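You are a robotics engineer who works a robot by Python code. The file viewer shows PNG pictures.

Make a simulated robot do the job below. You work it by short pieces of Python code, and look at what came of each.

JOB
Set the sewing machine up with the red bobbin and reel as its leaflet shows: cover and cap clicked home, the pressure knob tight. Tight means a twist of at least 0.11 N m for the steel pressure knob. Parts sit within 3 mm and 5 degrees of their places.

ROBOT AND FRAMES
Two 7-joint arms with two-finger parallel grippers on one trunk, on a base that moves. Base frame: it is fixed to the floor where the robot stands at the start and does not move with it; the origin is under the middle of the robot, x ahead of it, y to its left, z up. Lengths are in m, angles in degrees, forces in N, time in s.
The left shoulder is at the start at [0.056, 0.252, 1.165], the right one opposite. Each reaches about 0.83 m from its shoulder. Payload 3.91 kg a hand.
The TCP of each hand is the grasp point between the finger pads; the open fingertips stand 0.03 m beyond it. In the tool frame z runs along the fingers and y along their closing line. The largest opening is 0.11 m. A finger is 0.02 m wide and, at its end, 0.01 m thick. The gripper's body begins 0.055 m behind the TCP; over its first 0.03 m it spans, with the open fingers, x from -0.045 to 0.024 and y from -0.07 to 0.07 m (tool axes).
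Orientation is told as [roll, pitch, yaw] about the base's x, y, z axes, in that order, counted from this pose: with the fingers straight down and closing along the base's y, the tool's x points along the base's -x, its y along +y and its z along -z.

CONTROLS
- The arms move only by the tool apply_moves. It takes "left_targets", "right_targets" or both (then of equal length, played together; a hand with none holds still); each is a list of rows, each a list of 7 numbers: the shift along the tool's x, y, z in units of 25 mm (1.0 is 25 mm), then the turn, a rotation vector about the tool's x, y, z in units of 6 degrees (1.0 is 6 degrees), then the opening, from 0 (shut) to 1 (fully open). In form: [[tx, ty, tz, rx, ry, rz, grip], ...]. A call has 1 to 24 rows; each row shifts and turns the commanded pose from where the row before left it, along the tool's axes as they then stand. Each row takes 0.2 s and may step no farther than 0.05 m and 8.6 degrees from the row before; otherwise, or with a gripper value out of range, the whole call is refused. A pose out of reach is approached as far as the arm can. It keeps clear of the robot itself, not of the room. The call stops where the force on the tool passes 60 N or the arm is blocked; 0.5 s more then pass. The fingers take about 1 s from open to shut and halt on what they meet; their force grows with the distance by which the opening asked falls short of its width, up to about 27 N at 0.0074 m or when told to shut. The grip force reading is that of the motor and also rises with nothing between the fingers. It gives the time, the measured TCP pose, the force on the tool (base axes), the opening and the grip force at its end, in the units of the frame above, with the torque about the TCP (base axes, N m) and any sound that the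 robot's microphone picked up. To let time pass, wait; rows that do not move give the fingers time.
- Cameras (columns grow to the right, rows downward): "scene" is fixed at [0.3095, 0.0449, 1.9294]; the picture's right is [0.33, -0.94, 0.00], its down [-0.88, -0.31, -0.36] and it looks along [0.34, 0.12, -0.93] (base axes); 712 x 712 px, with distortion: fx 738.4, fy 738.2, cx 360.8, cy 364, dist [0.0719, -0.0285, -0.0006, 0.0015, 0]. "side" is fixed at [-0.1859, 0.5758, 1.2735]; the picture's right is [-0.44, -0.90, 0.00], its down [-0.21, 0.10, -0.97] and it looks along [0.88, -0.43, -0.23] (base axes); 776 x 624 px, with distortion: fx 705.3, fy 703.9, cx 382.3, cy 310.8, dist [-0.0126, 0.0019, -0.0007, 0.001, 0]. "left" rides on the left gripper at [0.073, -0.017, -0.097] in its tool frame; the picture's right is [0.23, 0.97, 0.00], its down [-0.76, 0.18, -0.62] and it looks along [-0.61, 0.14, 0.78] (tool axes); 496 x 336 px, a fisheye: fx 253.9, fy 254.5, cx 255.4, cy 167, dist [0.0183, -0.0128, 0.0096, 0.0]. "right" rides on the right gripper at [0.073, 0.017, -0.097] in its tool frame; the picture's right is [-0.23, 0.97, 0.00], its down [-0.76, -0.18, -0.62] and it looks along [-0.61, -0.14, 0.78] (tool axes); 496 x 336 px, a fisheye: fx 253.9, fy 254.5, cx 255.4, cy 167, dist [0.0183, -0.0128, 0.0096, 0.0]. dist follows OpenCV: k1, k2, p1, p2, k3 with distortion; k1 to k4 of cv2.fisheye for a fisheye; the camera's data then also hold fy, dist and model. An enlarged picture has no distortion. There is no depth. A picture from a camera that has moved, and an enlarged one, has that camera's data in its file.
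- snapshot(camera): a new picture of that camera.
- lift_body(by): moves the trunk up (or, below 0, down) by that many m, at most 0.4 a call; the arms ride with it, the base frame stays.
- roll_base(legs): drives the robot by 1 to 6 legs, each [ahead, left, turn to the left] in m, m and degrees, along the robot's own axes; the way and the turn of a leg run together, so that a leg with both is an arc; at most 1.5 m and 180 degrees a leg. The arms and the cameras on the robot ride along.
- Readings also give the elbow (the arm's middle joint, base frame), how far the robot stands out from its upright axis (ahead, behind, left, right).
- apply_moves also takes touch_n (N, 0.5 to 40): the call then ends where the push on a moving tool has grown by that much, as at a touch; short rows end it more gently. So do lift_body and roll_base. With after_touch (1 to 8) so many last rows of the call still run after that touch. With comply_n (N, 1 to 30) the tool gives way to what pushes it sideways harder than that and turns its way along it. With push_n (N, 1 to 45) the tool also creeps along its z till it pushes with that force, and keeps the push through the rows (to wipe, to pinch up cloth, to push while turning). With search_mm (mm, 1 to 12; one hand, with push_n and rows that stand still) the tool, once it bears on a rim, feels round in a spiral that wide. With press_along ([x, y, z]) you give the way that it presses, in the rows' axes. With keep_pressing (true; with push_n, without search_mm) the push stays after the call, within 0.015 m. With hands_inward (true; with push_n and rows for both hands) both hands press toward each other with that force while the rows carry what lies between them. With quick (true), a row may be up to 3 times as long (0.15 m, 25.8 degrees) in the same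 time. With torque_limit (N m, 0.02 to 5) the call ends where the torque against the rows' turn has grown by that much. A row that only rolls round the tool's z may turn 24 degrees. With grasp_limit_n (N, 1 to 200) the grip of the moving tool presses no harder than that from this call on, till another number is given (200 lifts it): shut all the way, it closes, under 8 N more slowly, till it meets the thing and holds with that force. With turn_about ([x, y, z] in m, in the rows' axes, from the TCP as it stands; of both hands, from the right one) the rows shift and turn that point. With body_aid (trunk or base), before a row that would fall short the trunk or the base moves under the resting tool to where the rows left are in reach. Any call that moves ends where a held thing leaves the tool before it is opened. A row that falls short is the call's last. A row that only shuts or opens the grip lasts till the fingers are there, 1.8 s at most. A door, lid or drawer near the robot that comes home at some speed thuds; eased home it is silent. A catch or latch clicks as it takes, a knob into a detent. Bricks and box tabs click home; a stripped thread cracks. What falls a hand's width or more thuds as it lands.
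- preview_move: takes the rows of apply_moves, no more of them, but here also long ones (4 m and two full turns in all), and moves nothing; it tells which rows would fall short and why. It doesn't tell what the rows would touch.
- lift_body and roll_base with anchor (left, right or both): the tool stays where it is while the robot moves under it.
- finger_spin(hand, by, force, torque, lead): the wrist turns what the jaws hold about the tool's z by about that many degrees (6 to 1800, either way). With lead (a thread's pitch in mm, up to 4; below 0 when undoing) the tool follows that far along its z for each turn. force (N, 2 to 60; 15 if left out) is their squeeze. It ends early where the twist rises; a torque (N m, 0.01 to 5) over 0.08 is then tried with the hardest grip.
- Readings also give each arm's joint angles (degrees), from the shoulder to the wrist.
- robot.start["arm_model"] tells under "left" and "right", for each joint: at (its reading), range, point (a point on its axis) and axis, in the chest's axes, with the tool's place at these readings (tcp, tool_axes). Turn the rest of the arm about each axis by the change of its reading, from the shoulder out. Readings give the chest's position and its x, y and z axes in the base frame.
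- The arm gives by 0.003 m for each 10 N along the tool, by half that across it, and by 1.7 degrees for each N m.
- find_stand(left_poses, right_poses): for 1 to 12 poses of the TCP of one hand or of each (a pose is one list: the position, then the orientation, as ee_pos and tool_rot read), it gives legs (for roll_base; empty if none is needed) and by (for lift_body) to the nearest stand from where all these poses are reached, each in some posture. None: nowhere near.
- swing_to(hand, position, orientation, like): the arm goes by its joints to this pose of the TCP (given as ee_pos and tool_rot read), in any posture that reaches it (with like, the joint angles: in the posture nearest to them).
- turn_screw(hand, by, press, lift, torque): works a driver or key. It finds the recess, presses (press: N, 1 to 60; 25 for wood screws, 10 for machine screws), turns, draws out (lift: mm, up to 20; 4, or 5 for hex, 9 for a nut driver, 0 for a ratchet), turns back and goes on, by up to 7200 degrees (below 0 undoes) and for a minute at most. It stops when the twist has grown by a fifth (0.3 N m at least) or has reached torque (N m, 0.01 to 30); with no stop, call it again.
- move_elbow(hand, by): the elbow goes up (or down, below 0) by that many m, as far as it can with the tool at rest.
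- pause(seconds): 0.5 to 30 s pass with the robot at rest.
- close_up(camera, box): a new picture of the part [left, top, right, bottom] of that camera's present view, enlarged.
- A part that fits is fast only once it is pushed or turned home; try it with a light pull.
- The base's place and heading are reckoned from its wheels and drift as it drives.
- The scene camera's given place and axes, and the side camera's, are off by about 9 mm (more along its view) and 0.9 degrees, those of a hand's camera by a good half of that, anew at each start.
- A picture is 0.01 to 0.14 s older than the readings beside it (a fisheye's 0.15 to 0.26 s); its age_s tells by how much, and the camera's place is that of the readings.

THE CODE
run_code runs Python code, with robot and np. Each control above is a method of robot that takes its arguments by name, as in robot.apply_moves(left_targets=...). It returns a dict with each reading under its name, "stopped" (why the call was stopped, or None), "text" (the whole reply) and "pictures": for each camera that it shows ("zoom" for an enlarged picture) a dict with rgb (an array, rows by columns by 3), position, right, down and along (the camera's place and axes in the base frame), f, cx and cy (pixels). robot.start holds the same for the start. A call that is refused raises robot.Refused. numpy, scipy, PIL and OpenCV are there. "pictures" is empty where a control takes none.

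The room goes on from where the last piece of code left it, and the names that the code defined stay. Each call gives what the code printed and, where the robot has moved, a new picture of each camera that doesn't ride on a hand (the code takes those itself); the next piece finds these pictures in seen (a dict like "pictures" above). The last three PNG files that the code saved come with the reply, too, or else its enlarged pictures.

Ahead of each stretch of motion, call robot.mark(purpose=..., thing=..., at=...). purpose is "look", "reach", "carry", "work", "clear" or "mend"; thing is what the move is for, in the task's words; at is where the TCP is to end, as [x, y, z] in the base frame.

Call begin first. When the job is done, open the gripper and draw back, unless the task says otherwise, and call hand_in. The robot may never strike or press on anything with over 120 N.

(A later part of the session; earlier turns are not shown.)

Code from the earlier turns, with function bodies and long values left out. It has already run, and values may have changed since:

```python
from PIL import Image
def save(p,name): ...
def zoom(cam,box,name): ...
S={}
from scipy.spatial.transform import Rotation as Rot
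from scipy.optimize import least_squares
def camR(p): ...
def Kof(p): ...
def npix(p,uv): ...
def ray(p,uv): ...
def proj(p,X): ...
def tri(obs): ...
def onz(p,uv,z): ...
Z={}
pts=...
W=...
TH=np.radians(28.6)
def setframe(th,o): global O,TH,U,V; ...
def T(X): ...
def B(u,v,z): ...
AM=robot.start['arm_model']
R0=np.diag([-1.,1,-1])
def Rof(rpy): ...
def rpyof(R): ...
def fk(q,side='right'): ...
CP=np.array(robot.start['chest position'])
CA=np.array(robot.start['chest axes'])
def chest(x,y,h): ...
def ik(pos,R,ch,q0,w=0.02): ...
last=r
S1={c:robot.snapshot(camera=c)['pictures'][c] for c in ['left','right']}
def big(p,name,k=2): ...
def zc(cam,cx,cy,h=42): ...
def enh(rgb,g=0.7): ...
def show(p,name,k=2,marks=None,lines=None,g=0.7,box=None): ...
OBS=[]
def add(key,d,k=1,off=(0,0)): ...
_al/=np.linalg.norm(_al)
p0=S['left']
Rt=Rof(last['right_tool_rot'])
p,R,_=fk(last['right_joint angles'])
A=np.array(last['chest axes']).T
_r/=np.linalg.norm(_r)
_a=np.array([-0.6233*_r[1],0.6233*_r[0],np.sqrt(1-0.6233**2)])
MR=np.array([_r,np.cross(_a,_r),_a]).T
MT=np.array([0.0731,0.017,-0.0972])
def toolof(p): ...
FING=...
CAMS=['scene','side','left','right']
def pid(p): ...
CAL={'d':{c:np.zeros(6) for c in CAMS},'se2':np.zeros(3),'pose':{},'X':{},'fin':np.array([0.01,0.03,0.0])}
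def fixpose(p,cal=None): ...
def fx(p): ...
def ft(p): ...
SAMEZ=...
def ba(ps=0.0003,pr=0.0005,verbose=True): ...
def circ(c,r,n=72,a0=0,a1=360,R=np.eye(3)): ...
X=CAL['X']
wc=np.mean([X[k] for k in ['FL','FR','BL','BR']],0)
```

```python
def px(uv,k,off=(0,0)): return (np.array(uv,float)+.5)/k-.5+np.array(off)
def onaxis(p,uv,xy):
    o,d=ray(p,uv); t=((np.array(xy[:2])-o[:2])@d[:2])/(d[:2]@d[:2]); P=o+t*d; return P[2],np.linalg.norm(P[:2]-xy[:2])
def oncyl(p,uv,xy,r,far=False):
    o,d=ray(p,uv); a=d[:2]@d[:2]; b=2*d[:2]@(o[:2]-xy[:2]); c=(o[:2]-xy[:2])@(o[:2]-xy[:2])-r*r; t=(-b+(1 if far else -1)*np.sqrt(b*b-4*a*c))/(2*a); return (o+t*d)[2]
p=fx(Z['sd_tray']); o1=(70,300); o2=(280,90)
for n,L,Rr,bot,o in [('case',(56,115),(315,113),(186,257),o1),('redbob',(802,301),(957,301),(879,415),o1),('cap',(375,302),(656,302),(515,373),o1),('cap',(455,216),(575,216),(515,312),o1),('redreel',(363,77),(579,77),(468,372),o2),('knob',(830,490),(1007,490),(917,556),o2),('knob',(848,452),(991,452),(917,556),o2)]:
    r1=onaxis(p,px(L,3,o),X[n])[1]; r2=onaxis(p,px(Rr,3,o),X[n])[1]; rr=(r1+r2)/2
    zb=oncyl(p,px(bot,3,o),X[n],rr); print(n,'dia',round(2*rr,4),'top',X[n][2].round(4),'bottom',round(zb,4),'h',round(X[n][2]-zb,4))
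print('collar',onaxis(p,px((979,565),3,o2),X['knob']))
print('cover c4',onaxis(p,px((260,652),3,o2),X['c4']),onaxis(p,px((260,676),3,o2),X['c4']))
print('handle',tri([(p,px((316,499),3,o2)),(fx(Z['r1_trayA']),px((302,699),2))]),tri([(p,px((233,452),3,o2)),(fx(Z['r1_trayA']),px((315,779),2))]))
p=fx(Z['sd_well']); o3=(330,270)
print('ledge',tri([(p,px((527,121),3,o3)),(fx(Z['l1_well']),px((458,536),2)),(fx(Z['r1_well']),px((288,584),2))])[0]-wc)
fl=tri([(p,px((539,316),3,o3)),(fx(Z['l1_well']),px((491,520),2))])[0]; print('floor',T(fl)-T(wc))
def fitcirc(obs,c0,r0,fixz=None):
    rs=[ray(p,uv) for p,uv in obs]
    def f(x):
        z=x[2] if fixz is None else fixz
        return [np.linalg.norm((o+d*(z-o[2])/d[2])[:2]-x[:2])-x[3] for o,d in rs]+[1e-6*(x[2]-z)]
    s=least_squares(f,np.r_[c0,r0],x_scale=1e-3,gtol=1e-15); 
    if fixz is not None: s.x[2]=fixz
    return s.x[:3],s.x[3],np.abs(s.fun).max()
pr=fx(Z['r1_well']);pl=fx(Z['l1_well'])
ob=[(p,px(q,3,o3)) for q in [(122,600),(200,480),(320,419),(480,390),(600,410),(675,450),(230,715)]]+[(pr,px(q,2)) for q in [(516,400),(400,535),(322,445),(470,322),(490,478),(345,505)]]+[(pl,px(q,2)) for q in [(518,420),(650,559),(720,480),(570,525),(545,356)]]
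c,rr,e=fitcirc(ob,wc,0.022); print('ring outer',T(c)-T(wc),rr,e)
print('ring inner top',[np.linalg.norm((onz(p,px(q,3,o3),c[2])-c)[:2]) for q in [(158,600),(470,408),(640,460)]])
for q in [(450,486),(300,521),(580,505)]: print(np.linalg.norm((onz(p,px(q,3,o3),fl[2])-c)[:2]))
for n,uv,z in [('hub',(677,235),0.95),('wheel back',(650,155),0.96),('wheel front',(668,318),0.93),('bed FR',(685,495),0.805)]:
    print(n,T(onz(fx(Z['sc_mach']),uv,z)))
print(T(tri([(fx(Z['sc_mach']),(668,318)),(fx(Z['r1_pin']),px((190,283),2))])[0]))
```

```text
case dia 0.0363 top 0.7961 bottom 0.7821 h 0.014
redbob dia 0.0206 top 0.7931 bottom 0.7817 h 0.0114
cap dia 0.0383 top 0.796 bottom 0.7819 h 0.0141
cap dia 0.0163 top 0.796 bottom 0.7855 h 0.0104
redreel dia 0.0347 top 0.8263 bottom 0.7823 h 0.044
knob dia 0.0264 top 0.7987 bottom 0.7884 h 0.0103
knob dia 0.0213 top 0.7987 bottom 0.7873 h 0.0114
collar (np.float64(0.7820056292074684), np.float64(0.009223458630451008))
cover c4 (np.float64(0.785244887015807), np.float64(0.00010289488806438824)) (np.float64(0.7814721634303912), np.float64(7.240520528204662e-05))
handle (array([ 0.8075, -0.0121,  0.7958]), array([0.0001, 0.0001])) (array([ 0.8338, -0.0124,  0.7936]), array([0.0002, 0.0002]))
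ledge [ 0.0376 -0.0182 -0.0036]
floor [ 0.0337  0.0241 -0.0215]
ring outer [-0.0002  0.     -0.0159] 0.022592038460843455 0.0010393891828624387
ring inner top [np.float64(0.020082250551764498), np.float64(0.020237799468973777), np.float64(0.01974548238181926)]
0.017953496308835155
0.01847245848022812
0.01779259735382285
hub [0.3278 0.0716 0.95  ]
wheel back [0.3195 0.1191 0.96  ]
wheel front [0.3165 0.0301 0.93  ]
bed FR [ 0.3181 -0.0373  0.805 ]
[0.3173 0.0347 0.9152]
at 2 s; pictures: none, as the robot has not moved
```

```python
setframe(np.arctan2(*(X['BL']+X['BR']-X['FL']-X['FR'])[1::-1]),[wc[0],wc[1],0]); print(np.degrees(TH), np.degrees(np.arctan2(*(X['BR']+X['FR']-X['FL']-X['BL'])[1::-1]))+90, np.degrees(np.arctan2(*(X['pintop']-X['stud'])[1::-1]))+90)
pz=robot.close_up(camera='scene',box=[80,370,290,600])['pictures']['zoom']; pz['cam']='scene'; pz=fx(pz)
tl=np.array([0.4028,0.2281,1.2191])
for uv in [(443,215),(425,180),(370,163),(435,252),(530,300),(468,462)]:
    print(uv,[(R0@(onz(pz,uv,1.2191+h)-tl)).round(3).tolist() for h in (0.055,0.075,0.095)])
zoom('side',[230,0,430,200],'a.png')
A=np.array(last['chest axes']).T; CH=(np.array(last['chest position']),A)
YAW=np.degrees(TH); TILT=16
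Rc=Rof([0,-TILT,YAW+40]); tip=X['case']+[0,0,-0.0055]; g=tip-Rc@[0.002,0,0.03]
pre=g-Rc[:,2]*0.07
q0=np.array(last['right_joint angles']); q1,e,el=ik(pre,Rc,CH,np.array([90,60,-70,95,80,-65,-10.])); print(pre,q1,e,T(el))
for s in np.linspace(0,1,11):
    p,R,P=fk(q0+(q1-q0)*s); print(round(s,1),T(CH[0]+A@p),T(CH[0]+A@P[3]),(A@R[:,2]))
```

```text
28.67342522217821 28.45442514578668 28.454358233437745
(443, 215) [[-0.045, -0.008, -0.055], [-0.041, -0.013, -0.075], [-0.036, -0.019, -0.095]]
(425, 180) [[-0.053, 0.001, -0.055], [-0.048, -0.004, -0.075], [-0.044, -0.01, -0.095]]
(370, 163) [[-0.052, 0.019, -0.055], [-0.048, 0.012, -0.075], [-0.044, 0.006, -0.095]]
(435, 252) [[-0.034, -0.01, -0.055], [-0.03, -0.015, -0.075], [-0.026, -0.021, -0.095]]
(530, 300) [[-0.03, -0.041, -0.055], [-0.026, -0.046, -0.075], [-0.022, -0.05, -0.095]]
(468, 462) [[0.019, -0.043, -0.055], [0.021, -0.047, -0.075], [0.023, -0.051, -0.095]]
[0.7701 0.1033 0.8873] [ 85.1751  68.9162 -69.6844  99.5597  81.9477 -69.2444 -10.7097] 2.904969558067745e-07 [ 0.5668 -0.2662  1.1024]
0.0 [ 0.1225 -0.043   1.263 ] [ 0.3831 -0.1251  1.3099] [-0.0002 -0.0014 -1.    ]
0.1 [ 0.0821 -0.0571  1.2516] [ 0.4064 -0.1213  1.2794] [-0.3958  0.2213 -0.8913]
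0.2 [ 0.0533 -0.0581  1.2726] [ 0.4288 -0.1225  1.2491] [-0.6785  0.4375 -0.5902]
0.3 [ 0.0466 -0.0297  1.3088] [ 0.4504 -0.1284  1.2199] [-0.7433  0.6405 -0.1934]
0.4 [0.0676 0.0302 1.3343] [ 0.471  -0.1388  1.1926] [-0.564   0.8105  0.1585]
0.5 [0.1149 0.1082 1.326 ] [ 0.4904 -0.1533  1.1679] [-0.205   0.9189  0.3372]
0.6 [0.1807 0.18   1.2723] [ 0.5086 -0.1714  1.1464] [0.2021 0.9394 0.2771]
0.7 [0.2532 0.22   1.1786] [ 0.5254 -0.1925  1.1287] [0.5084 0.8613 0.0009]
0.8 [0.3198 0.211  1.0652] [ 0.5408 -0.2159  1.1153] [ 0.6021  0.697  -0.3897]
0.9 [0.3717 0.151  0.9597] [ 0.5546 -0.2407  1.1065] [ 0.4489  0.4806 -0.7533]
1.0 [0.4059 0.0532 0.8873] [ 0.5668 -0.2662  1.1024] [ 0.1002  0.2568 -0.9612]
at 2 s; pictures: a.png
```

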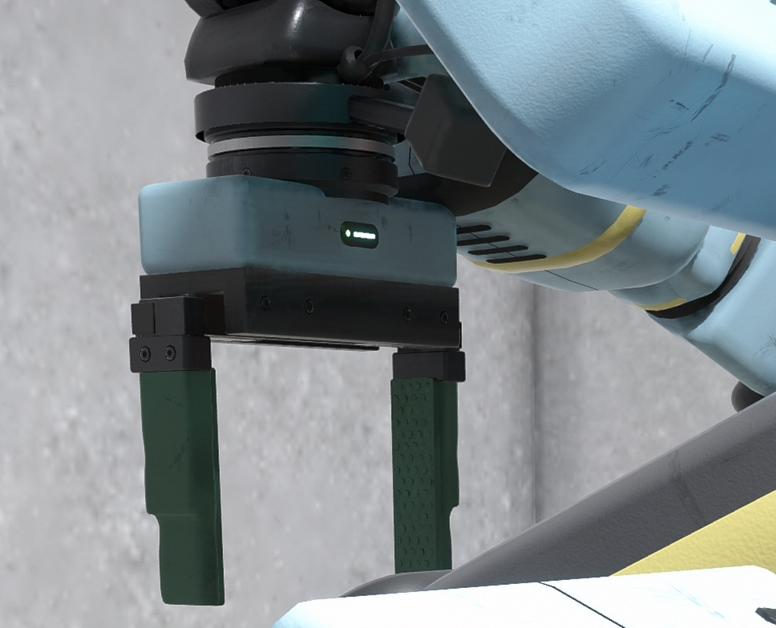

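```python
from math import comb
setframe(np.radians(28.5),[wc[0],wc[1],0]); YAW=28.5
def meas():
    p=robot.snapshot(camera='right')['pictures']['right']; p['cam']='right'; return (*toolof(p),p)
def bez(P,s):
    n=len(P)-1; return sum(comb(n,i)*((1-s)**(n-i)*s**i)[:,None]*np.array(P[i]) for i in range(n+1))
def ease(t,a=0.3):
    v=1/(1-a); return np.where(t<a,v*t*t/(2*a),np.where(t>1-a,1-v*(1-t)**2/(2*a),v*(t-a/2)))
def sm(t,a,b): x=np.clip((t-a)/(b-a),0,1); return ease(x,0.25)
def plan(p0,Ra,ctrl,Rb,n,w0,w1=None,rw=(0,1),gw=(0,1)):
    w1=w0 if w1 is None else w1
    ss=np.linspace(0,1,600); C=bez([p0]+list(ctrl),ss); L=np.r_[0,np.cumsum(np.linalg.norm(np.diff(C,axis=0),axis=1))]+ss*1e-9
    t=np.linspace(0,1,n+1); P=np.stack([np.interp(ease(t)*L[-1],L,C[:,i]) for i in range(3)],1)
    rv=Rot.from_matrix(Rb@Ra.T).as_rotvec(); Rs=[Rot.from_rotvec(rv*s).as_matrix()@Ra for s in sm(t,*rw)]
    Wd=w0+(w1-w0)*sm(t,*gw)
    return P,Rs,Wd
def rows_of(P,Rs,Wd):
    rows=[]
    for i in range(1,len(P)):
        rows.append([float(v) for v in np.r_[Rs[i-1].T@(P[i]-P[i-1])/0.025,np.degrees(Rot.from_matrix(Rs[i-1].T@Rs[i]).as_rotvec())/6,np.clip(Wd[i]/0.11,0,1)]])
    return rows
def rep(r):
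    print('t',r['time_s'],'stopped',r['stopped'],'| T',T(r['right_ee_pos']),r['right_tool_rot'],'F',r['right_force'],'M',r['right_ft_torque'],'w',r['right_grip_width'],r['right_gripper_force'],'| q',r['right_joint angles'],'elbow',T(r['right_elbow']).round(3),'chest',r['chest position'])
    for l in r['text'].split('\n'):
        if not l.startswith(('time_s','left_','right_','trunk travel','robot x','stands out','chest')): print('   >>',l)
def go(rows,**kw):
    global last
    last=robot.apply_moves(right_targets=rows,**kw); rep(last); return last
Rc=Rof([0,-TILT,YAW+10]); tip=X['case']+[0,0,-0.0055]; g=tip-Rc@[0.002,0,0.03]; pre=g-Rc[:,2]*0.06+U*0.006
p0,Ra,_=meas(); print(T(p0),rpyof(Ra))
PL=plan(p0,Ra,[B(0.36,-0.04,1.2),B(0.42,0.0,1.05),pre],Rc,16,0.11,0.054,gw=(0,0.7)); print(T(PL[0]))
rows=rows_of(*PL); print(np.linalg.norm(np.array(rows)[:,:3],axis=1).max()*25)
print(robot.preview_move(right_targets=rows)['text'])
```

```text
[ 0.1217 -0.0427  1.2635] [-0.0096 -0.0328 29.2929]
[[ 0.1217 -0.0427  1.2635]
 [ 0.1265 -0.0427  1.2622]
 [ 0.141  -0.0424  1.2581]
 [ 0.1649 -0.0418  1.2504]
 [ 0.1978 -0.0403  1.2379]
 [ 0.2384 -0.0374  1.2187]
 [ 0.2791 -0.0327  1.1934]
 [ 0.3158 -0.0262  1.1628]
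 [ 0.347  -0.0178  1.127 ]
 [ 0.3714 -0.0076  1.0867]
 [ 0.3886  0.004   1.0432]
 [ 0.3988  0.0165  0.9978]
 [ 0.4027  0.0288  0.9547]
 [ 0.4027  0.0387  0.9209]
 [ 0.4012  0.0457  0.8968]
 [ 0.3998  0.05    0.8824]
 [ 0.3992  0.0515  0.8776]]
48.21705107437834
every row is in reach
at 2 s; pictures: scene, side
```

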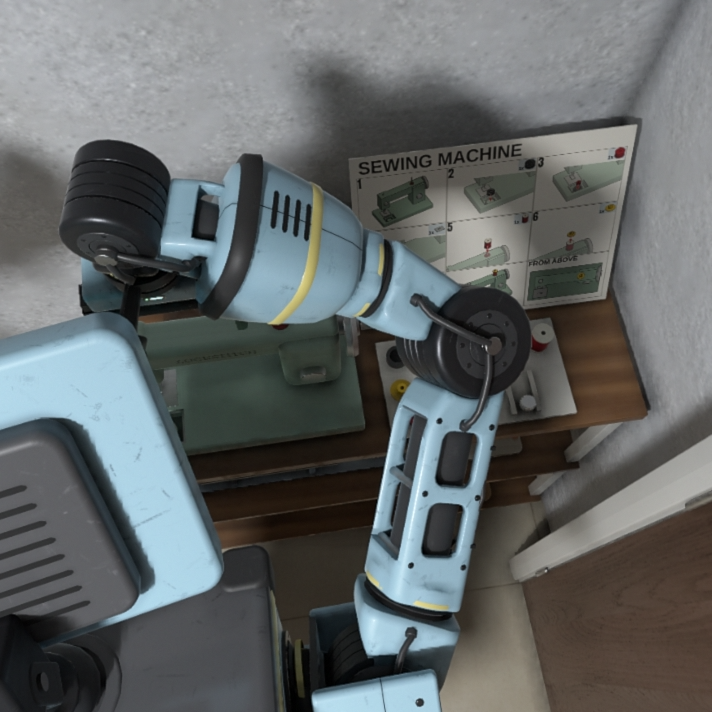

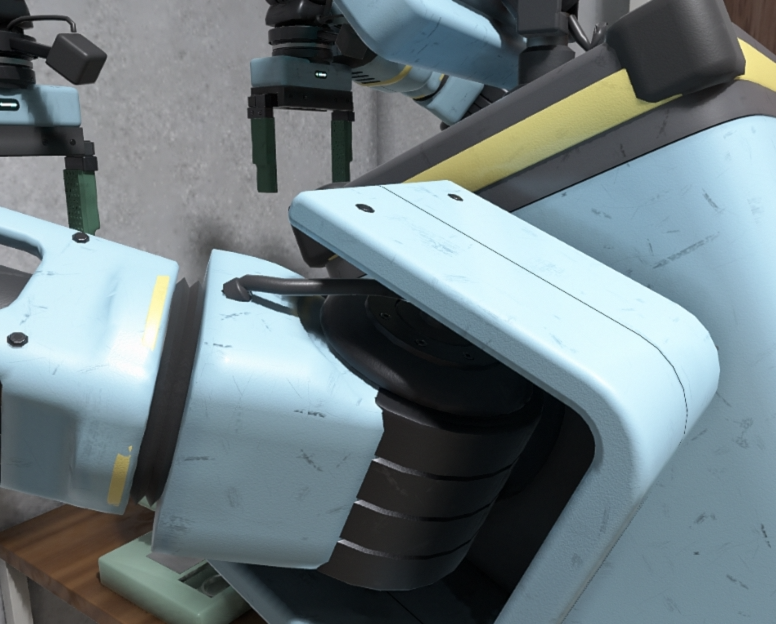

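```python
robot.mark(purpose='reach',thing='bobbin case',at=[float(v) for v in g])
go(rows); CMD=(PL[0][-1],PL[1][-1])
def state():
    global pm,Rm,pic
    pm,Rm,pic=meas(); print('meas',T(pm),rpyof(Rm),'cmd',T(CMD[0]),rpyof(CMD[1]),'diff mm',((T(pm)-T(CMD[0]))*1e3).round(1))
state(); big(pic,'a.png')
def zat(key,Xw,h=42,cam='right'):
    p=pic if cam=='right' else dict(robot.snapshot(camera=cam)['pictures'][cam],cam=cam,old=cam in('scene','side'))
    uv=proj(fx(p),Xw)[0]; Z[key]=zc(cam,uv[0],uv[1],h); Z[key]['old']=cam in('scene','side'); return Z[key]
show(zat('r2_case',X['case']),'b.png')
```

```text
t 6.1 stopped None | T [0.4001 0.0521 0.879 ] [0.0, -15.9, 38.8] F [-0.1, -0.5, -0.5] M [0.0, 0.03, 0.01] w 0.0527 0.1 | q [110.0, 68.8, -102.7, 104.8, -104.2, 60.5, -149.2] elbow [ 0.564 -0.251  1.145] chest [0.1646, 0.2161, 1.171]
   >> right joints allow a turn about the tool's z of: [320.0, -20.0]
meas [0.4002 0.0529 0.8788] [  0.0152 -16.0311  38.5777] cmd [0.3992 0.0515 0.8776] [  0.  -16.   38.5] diff mm [1.  1.5 1.1]
at 6 s; pictures: scene, side, a.png, b.png
```

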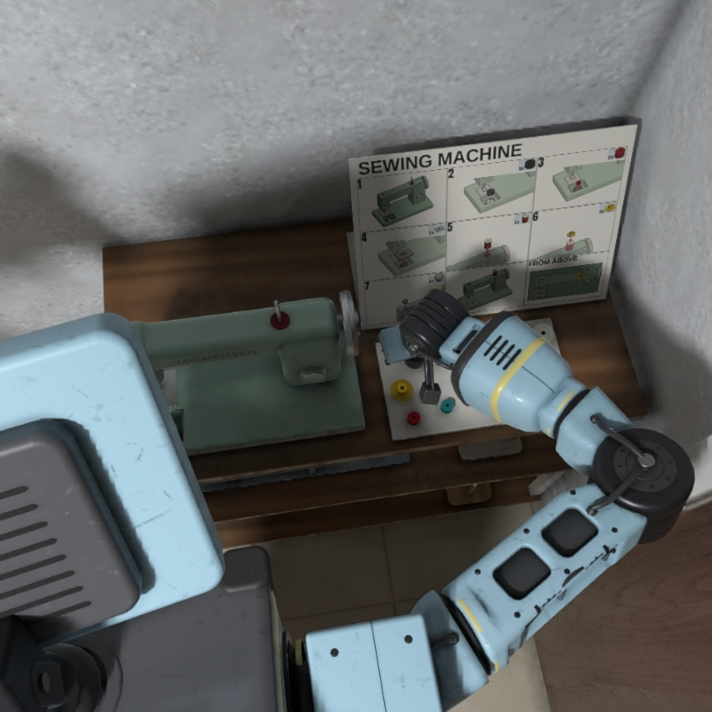

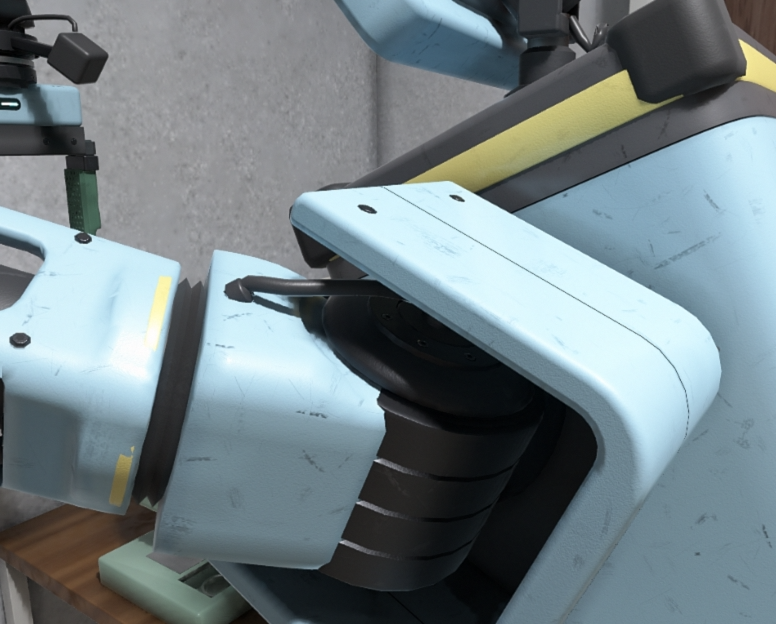

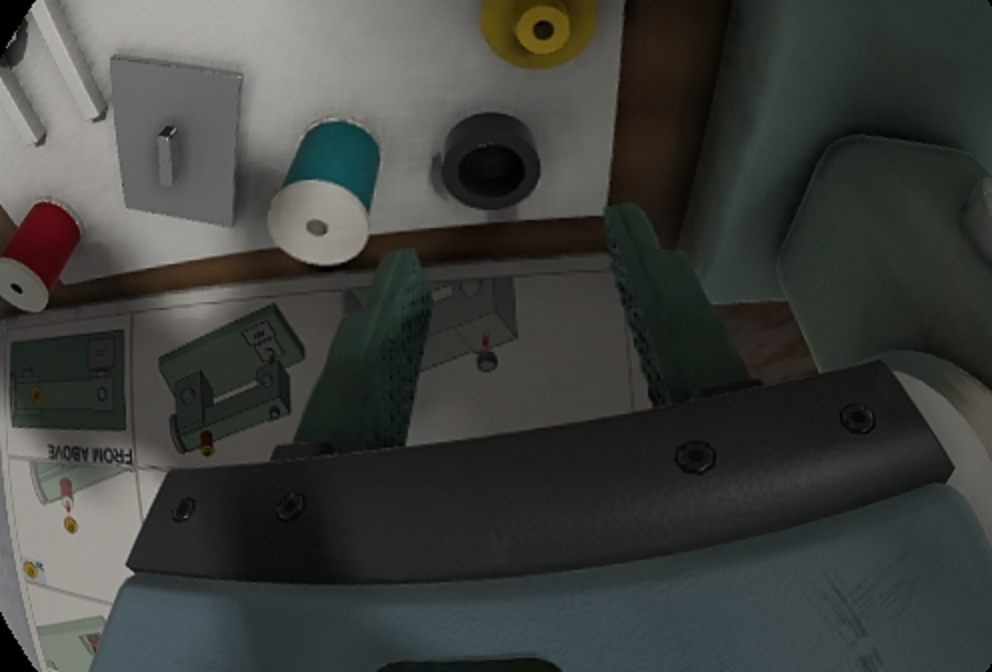

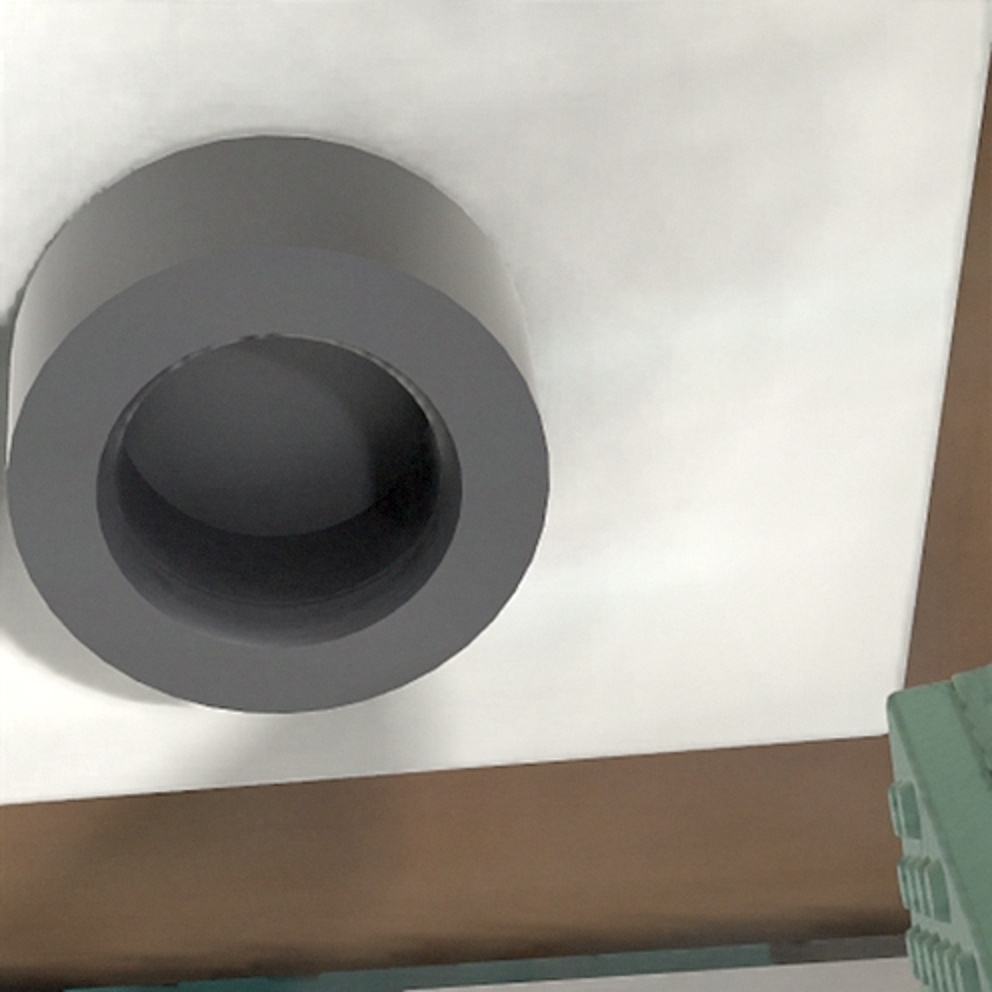

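```python
show(pic,'a.png',marks=proj(fx(pic),[X[k] for k in ['case','cap','tealreel','redreel','c1','c2','c3','c4']]))
print({a:v for a,v in Z['r2_case'].items() if a!='rgb'}); print({a:v for a,v in pic.items() if a!='rgb'})
print(proj(fx(pic),X['case']),proj(fx(Z['r2_case']),X['case']))
Z['r2_cap']=zc('right',270,20); Z['r2_teal']=zc('right',170,105); Z['r2_cover']=zc('right',88,70,48); Z['r2_red']=zc('right',20,135)
def tile(keys,name,k=1,**kw):
    ims=[np.array(show(Z[q],None,k=k,**kw)) for q in keys]; Image.fromarray(np.hstack(ims)).save(name)
tile(['r2_cap','r2_teal'],'b.png'); tile(['r2_cover','r2_red'],'c.png')
print(last['text'])
```

```text
{'position': array([0.6796, 0.0602, 0.952 ]), 'right': array([-0.4369,  0.8973,  0.0629]), 'down': array([0.5484, 0.2104, 0.8094]), 'along': array([ 0.713 ,  0.3882, -0.584 ]), 'f': 1330.6, 'cx': 191.9, 'cy': 685.6, 'age_s': 0.154, 'cam': 'right', 'old': False}
{'position': array([0.6796, 0.0602, 0.952 ]), 'right': array([-0.4369,  0.8973,  0.0629]), 'down': array([0.5484, 0.2104, 0.8094]), 'along': array([ 0.713 ,  0.3882, -0.584 ]), 'f': 253.9, 'cx': 255.4, 'cy': 167.0, 'fy': 254.5, 'dist': array([ 0.0183, -0.0128,  0.0096,  0.    ]), 'model': 'fisheye', 'age_s': 0.154, 'cam': 'right', '_R': array([[-0.437 ,  0.5484,  0.713 ],
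       [ 0.8973,  0.2103,  0.3881],
       [ 0.0629,  0.8093, -0.584 ]])}
[[265.3778  88.7557]] [[245.8367 263.6325]]
time_s: 6.1
left_ee_pos: [0.3693, 0.5947, 1.2202]
left_tool_rot: [0.0, 0.0, 29.3]
left_force: [-0.8, 0.7, 0.5]
left_ft_torque: [0.01, -0.02, 0.05]
left_grip_width: 0.1098
left_gripper_force: 0.1
left_joint angles: [138.0, 47.2, -75.4, 108.1, 117.7, -114.0, 69.2]
left_elbow: [0.1413, 0.7499, 1.2746]
right_ee_pos: [0.7653, 0.1072, 0.879]
right_tool_rot: [0.0, -15.9, 38.8]
right_force: [-0.1, -0.5, -0.5]
right_ft_torque: [0.0, 0.03, 0.01]
right_grip_width: 0.0527
right_gripper_force: 0.1
right_joint angles: [110.0, 68.8, -102.7, 104.8, -104.2, 60.5, -149.2]
right_elbow: [0.5773, -0.1809, 1.145]
right joints allow a turn about the tool's z of: [320.0, -20.0]
trunk travel left (down, up): [-0.426, 0.088]
robot x, y, heading: [0.13, 0.1989, 29.3]
stands out: [0.538, 0.28, 0.549, 0.622]
chest position: [0.1646, 0.2161, 1.171]
chest axes: [[0.7963, 0.4474, -0.407], [-0.4898, 0.8718, 0.0], [0.3548, 0.1994, 0.9134]]
at 6 s; pictures: a.png, b.png, c.png
```

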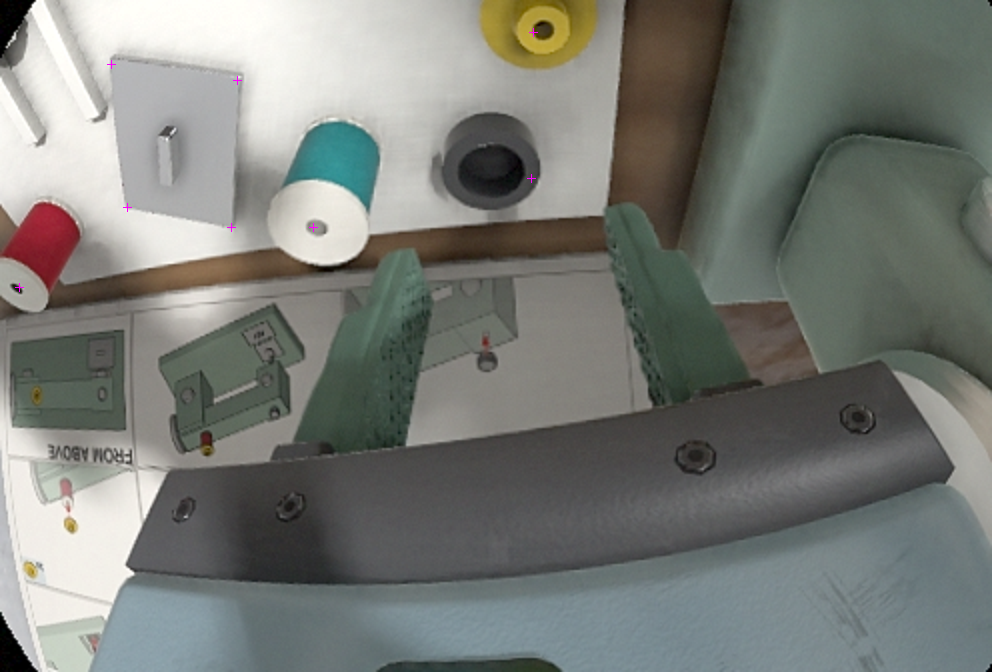

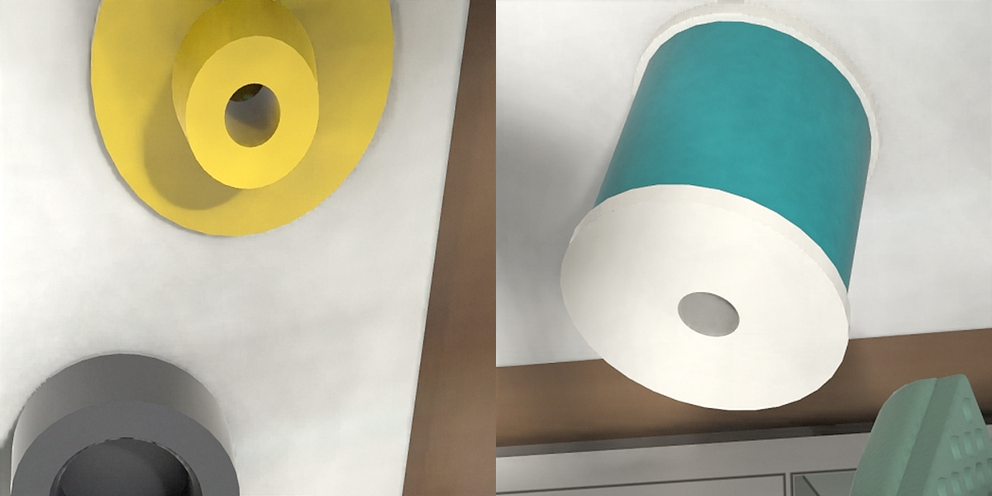

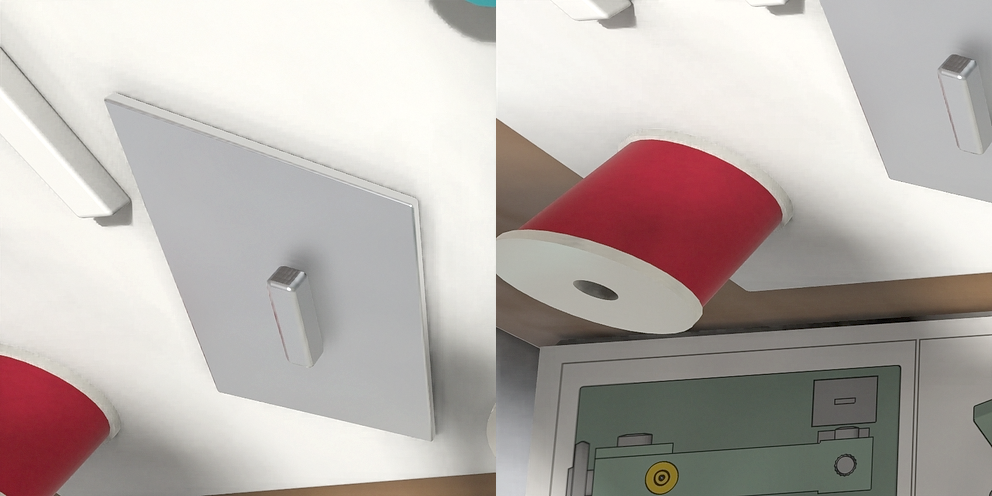

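```python
Z['sc_tray2']=zoom('scene',[365,300,590,450],'x.png'); Z['sc_tray2'].update(cam='scene',old=True)
L=[circ(X['case'],0.01815),circ(X['cap'],0.008),circ(X['redbob'],0.0103)]
ims=[np.array(show(Z[k],None,k=2,box=[30,230,270,540],lines=[proj(fx(Z[k]),l) for l in L])) for k in ['sc_tray','sc_tray2']]
Image.fromarray(np.hstack(ims)).save('a.png')
show(Z['r1_trayA'],'b.png',k=3,box=[250,130,496,420],lines=[proj(fx(Z['r1_trayA']),l) for l in L])
import os; os.remove('x.png')
```

```text
at 6 s; pictures: a.png, b.png
```

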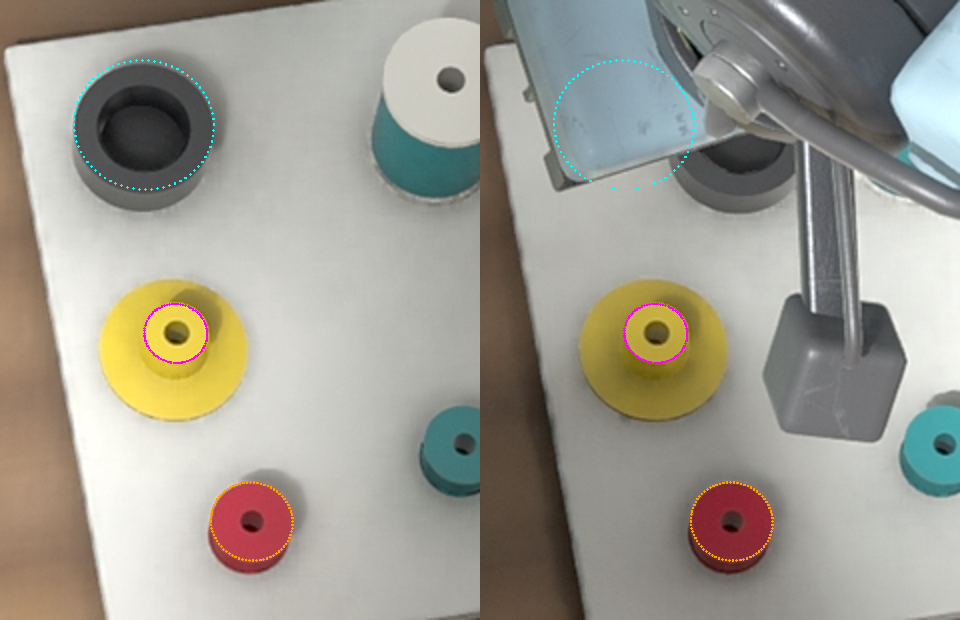

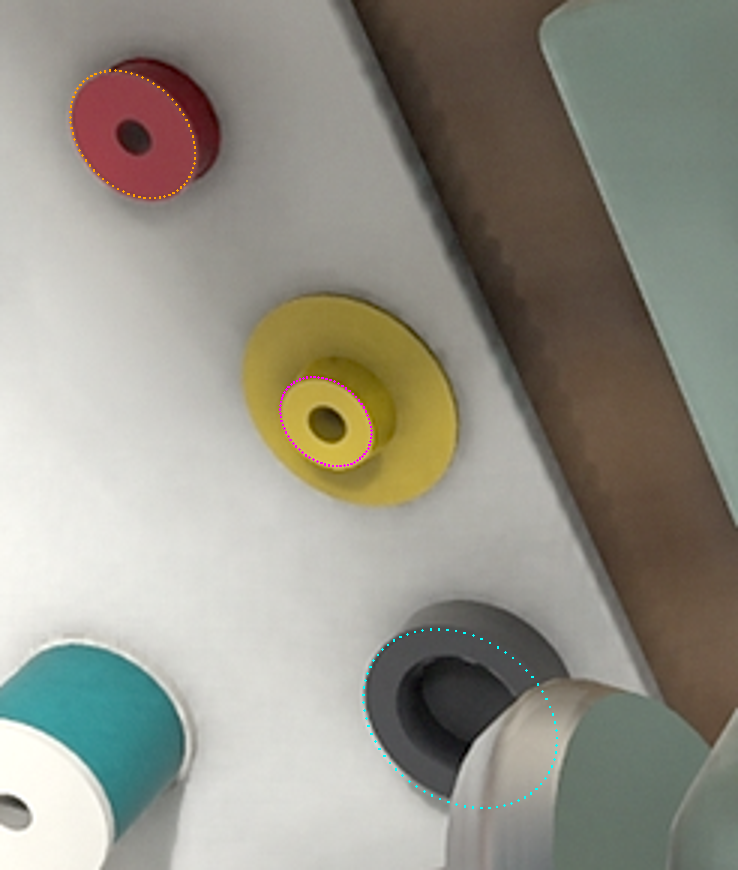

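```python
state(); pa=pic
r=robot.snapshot(camera='right'); print(r['text']); 
state(); show(pic,'a.png',marks=proj(fx(pic),[X[k] for k in ['case','cap','tealreel','redreel','c1','c2','c3','c4']]))
Z['sc_tray3']=zoom('scene',[365,300,590,450],'b.png'); Z['sc_tray3'].update(cam='scene',old=True)
```

```text
meas [0.4002 0.0529 0.8788] [  0.0152 -16.0311  38.5777] cmd [0.3992 0.0515 0.8776] [  0.  -16.   38.5] diff mm [1.  1.5 1.1]
taken
meas [0.4002 0.0529 0.8788] [  0.0152 -16.0311  38.5777] cmd [0.3992 0.0515 0.8776] [  0.  -16.   38.5] diff mm [1.  1.5 1.1]
at 6 s; pictures: a.png, b.png
```

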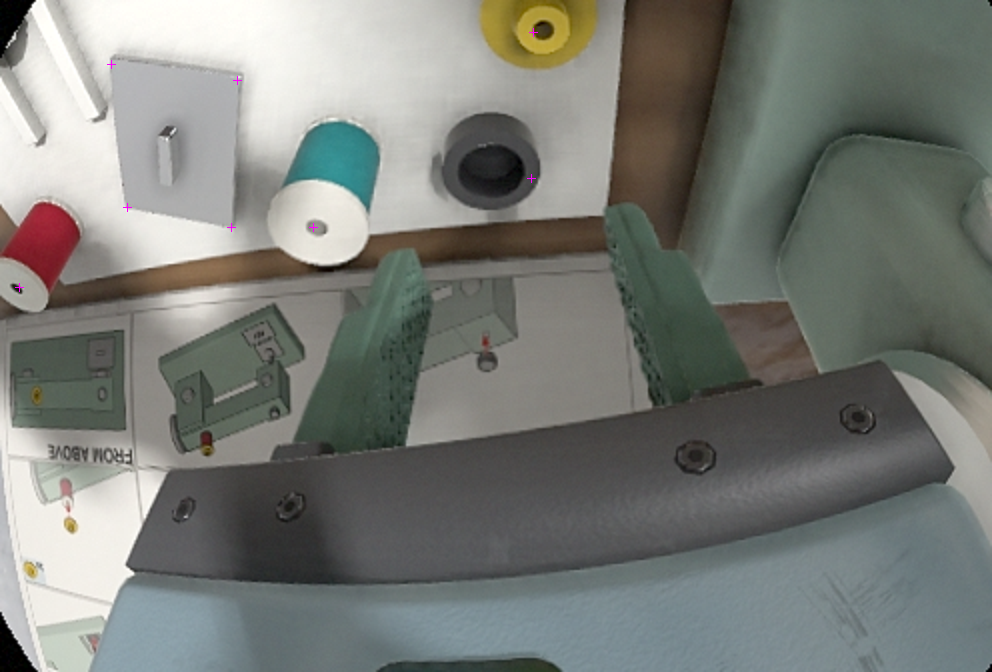

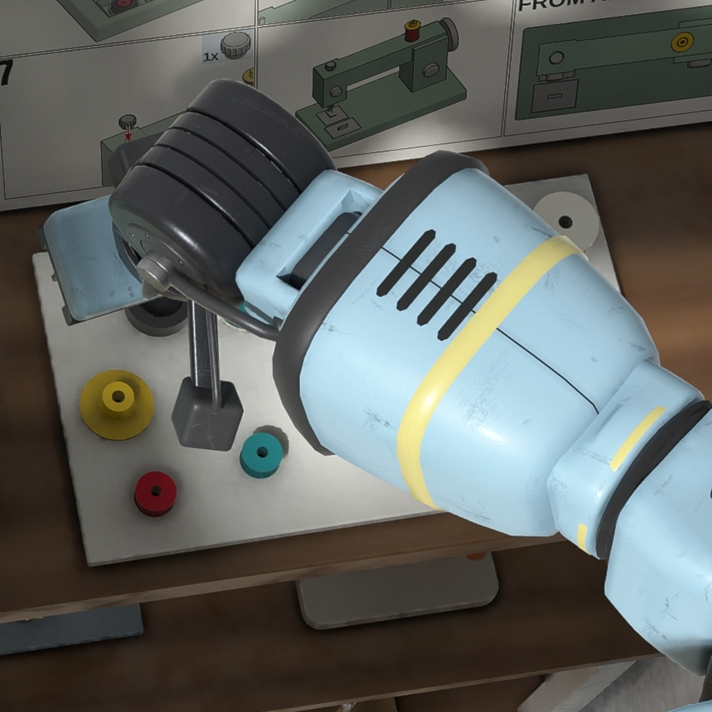

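```python
last=robot.pause(seconds=1.0); rep(last)
state(); show(pic,'a.png',marks=proj(fx(pic),[X[k] for k in ['case','cap','tealreel','redreel','c1','c2','c3','c4']]))
Z['sc_tray3']=zoom('scene',[365,300,590,450],'b.png'); Z['sc_tray3'].update(cam='scene',old=True)
```

```text
t 7.2 stopped None | T [0.4001 0.0522 0.8788] [0.0, -15.9, 38.8] F [-0.1, -0.3, -0.1] M [0.0, 0.01, -0.03] w 0.0527 0.1 | q [109.9, 68.8, -102.7, 104.7, -104.2, 60.5, -149.2] elbow [ 0.564 -0.251  1.145] chest [0.1646, 0.2162, 1.171]
meas [0.4    0.0528 0.8787] [  0.0359 -16.0054  38.5946] cmd [0.3992 0.0515 0.8776] [  0.  -16.   38.5] diff mm [0.8 1.4 1.1]
at 7 s; pictures: scene, side, a.png, b.png
```

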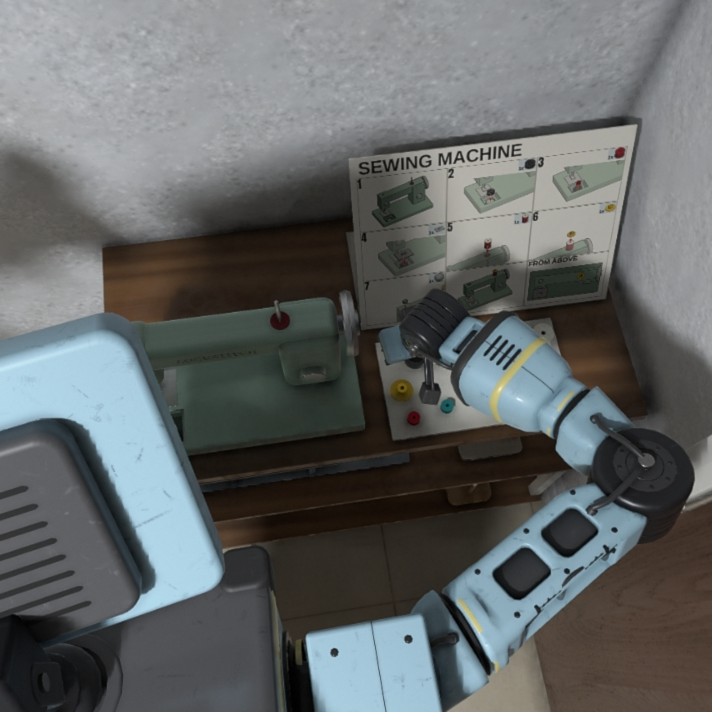

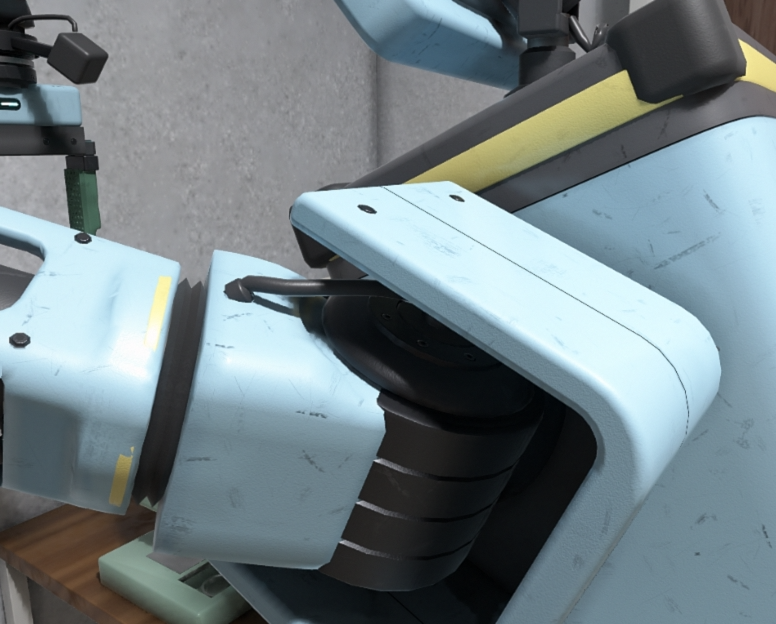

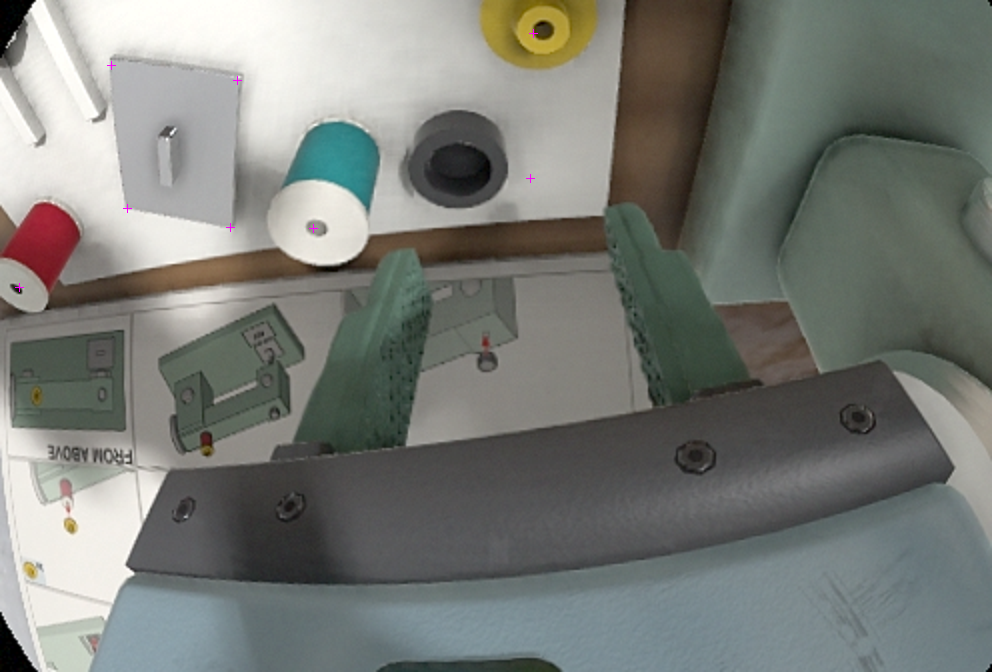

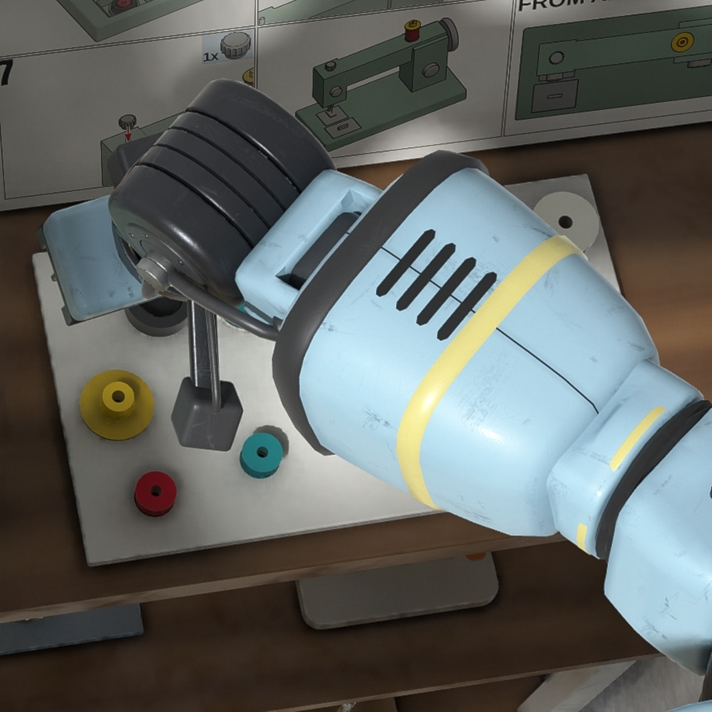

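```python
Z['r2_cap']=zc('right',270,20); Z['r2_teal']=zc('right',170,105); Z['r2_cover']=zc('right',88,70,48); Z['r2_red']=zc('right',20,135); Z['r2_case']=zc('right',229,95); Z['r2_f2']=zc('right',310,120)
tile(['r2_cap','r2_teal'],'a.png'); tile(['r2_cover','r2_red'],'b.png'); tile(['r2_case','r2_f2'],'c.png')
```

```text
at 7 s; pictures: a.png, b.png, c.png
```

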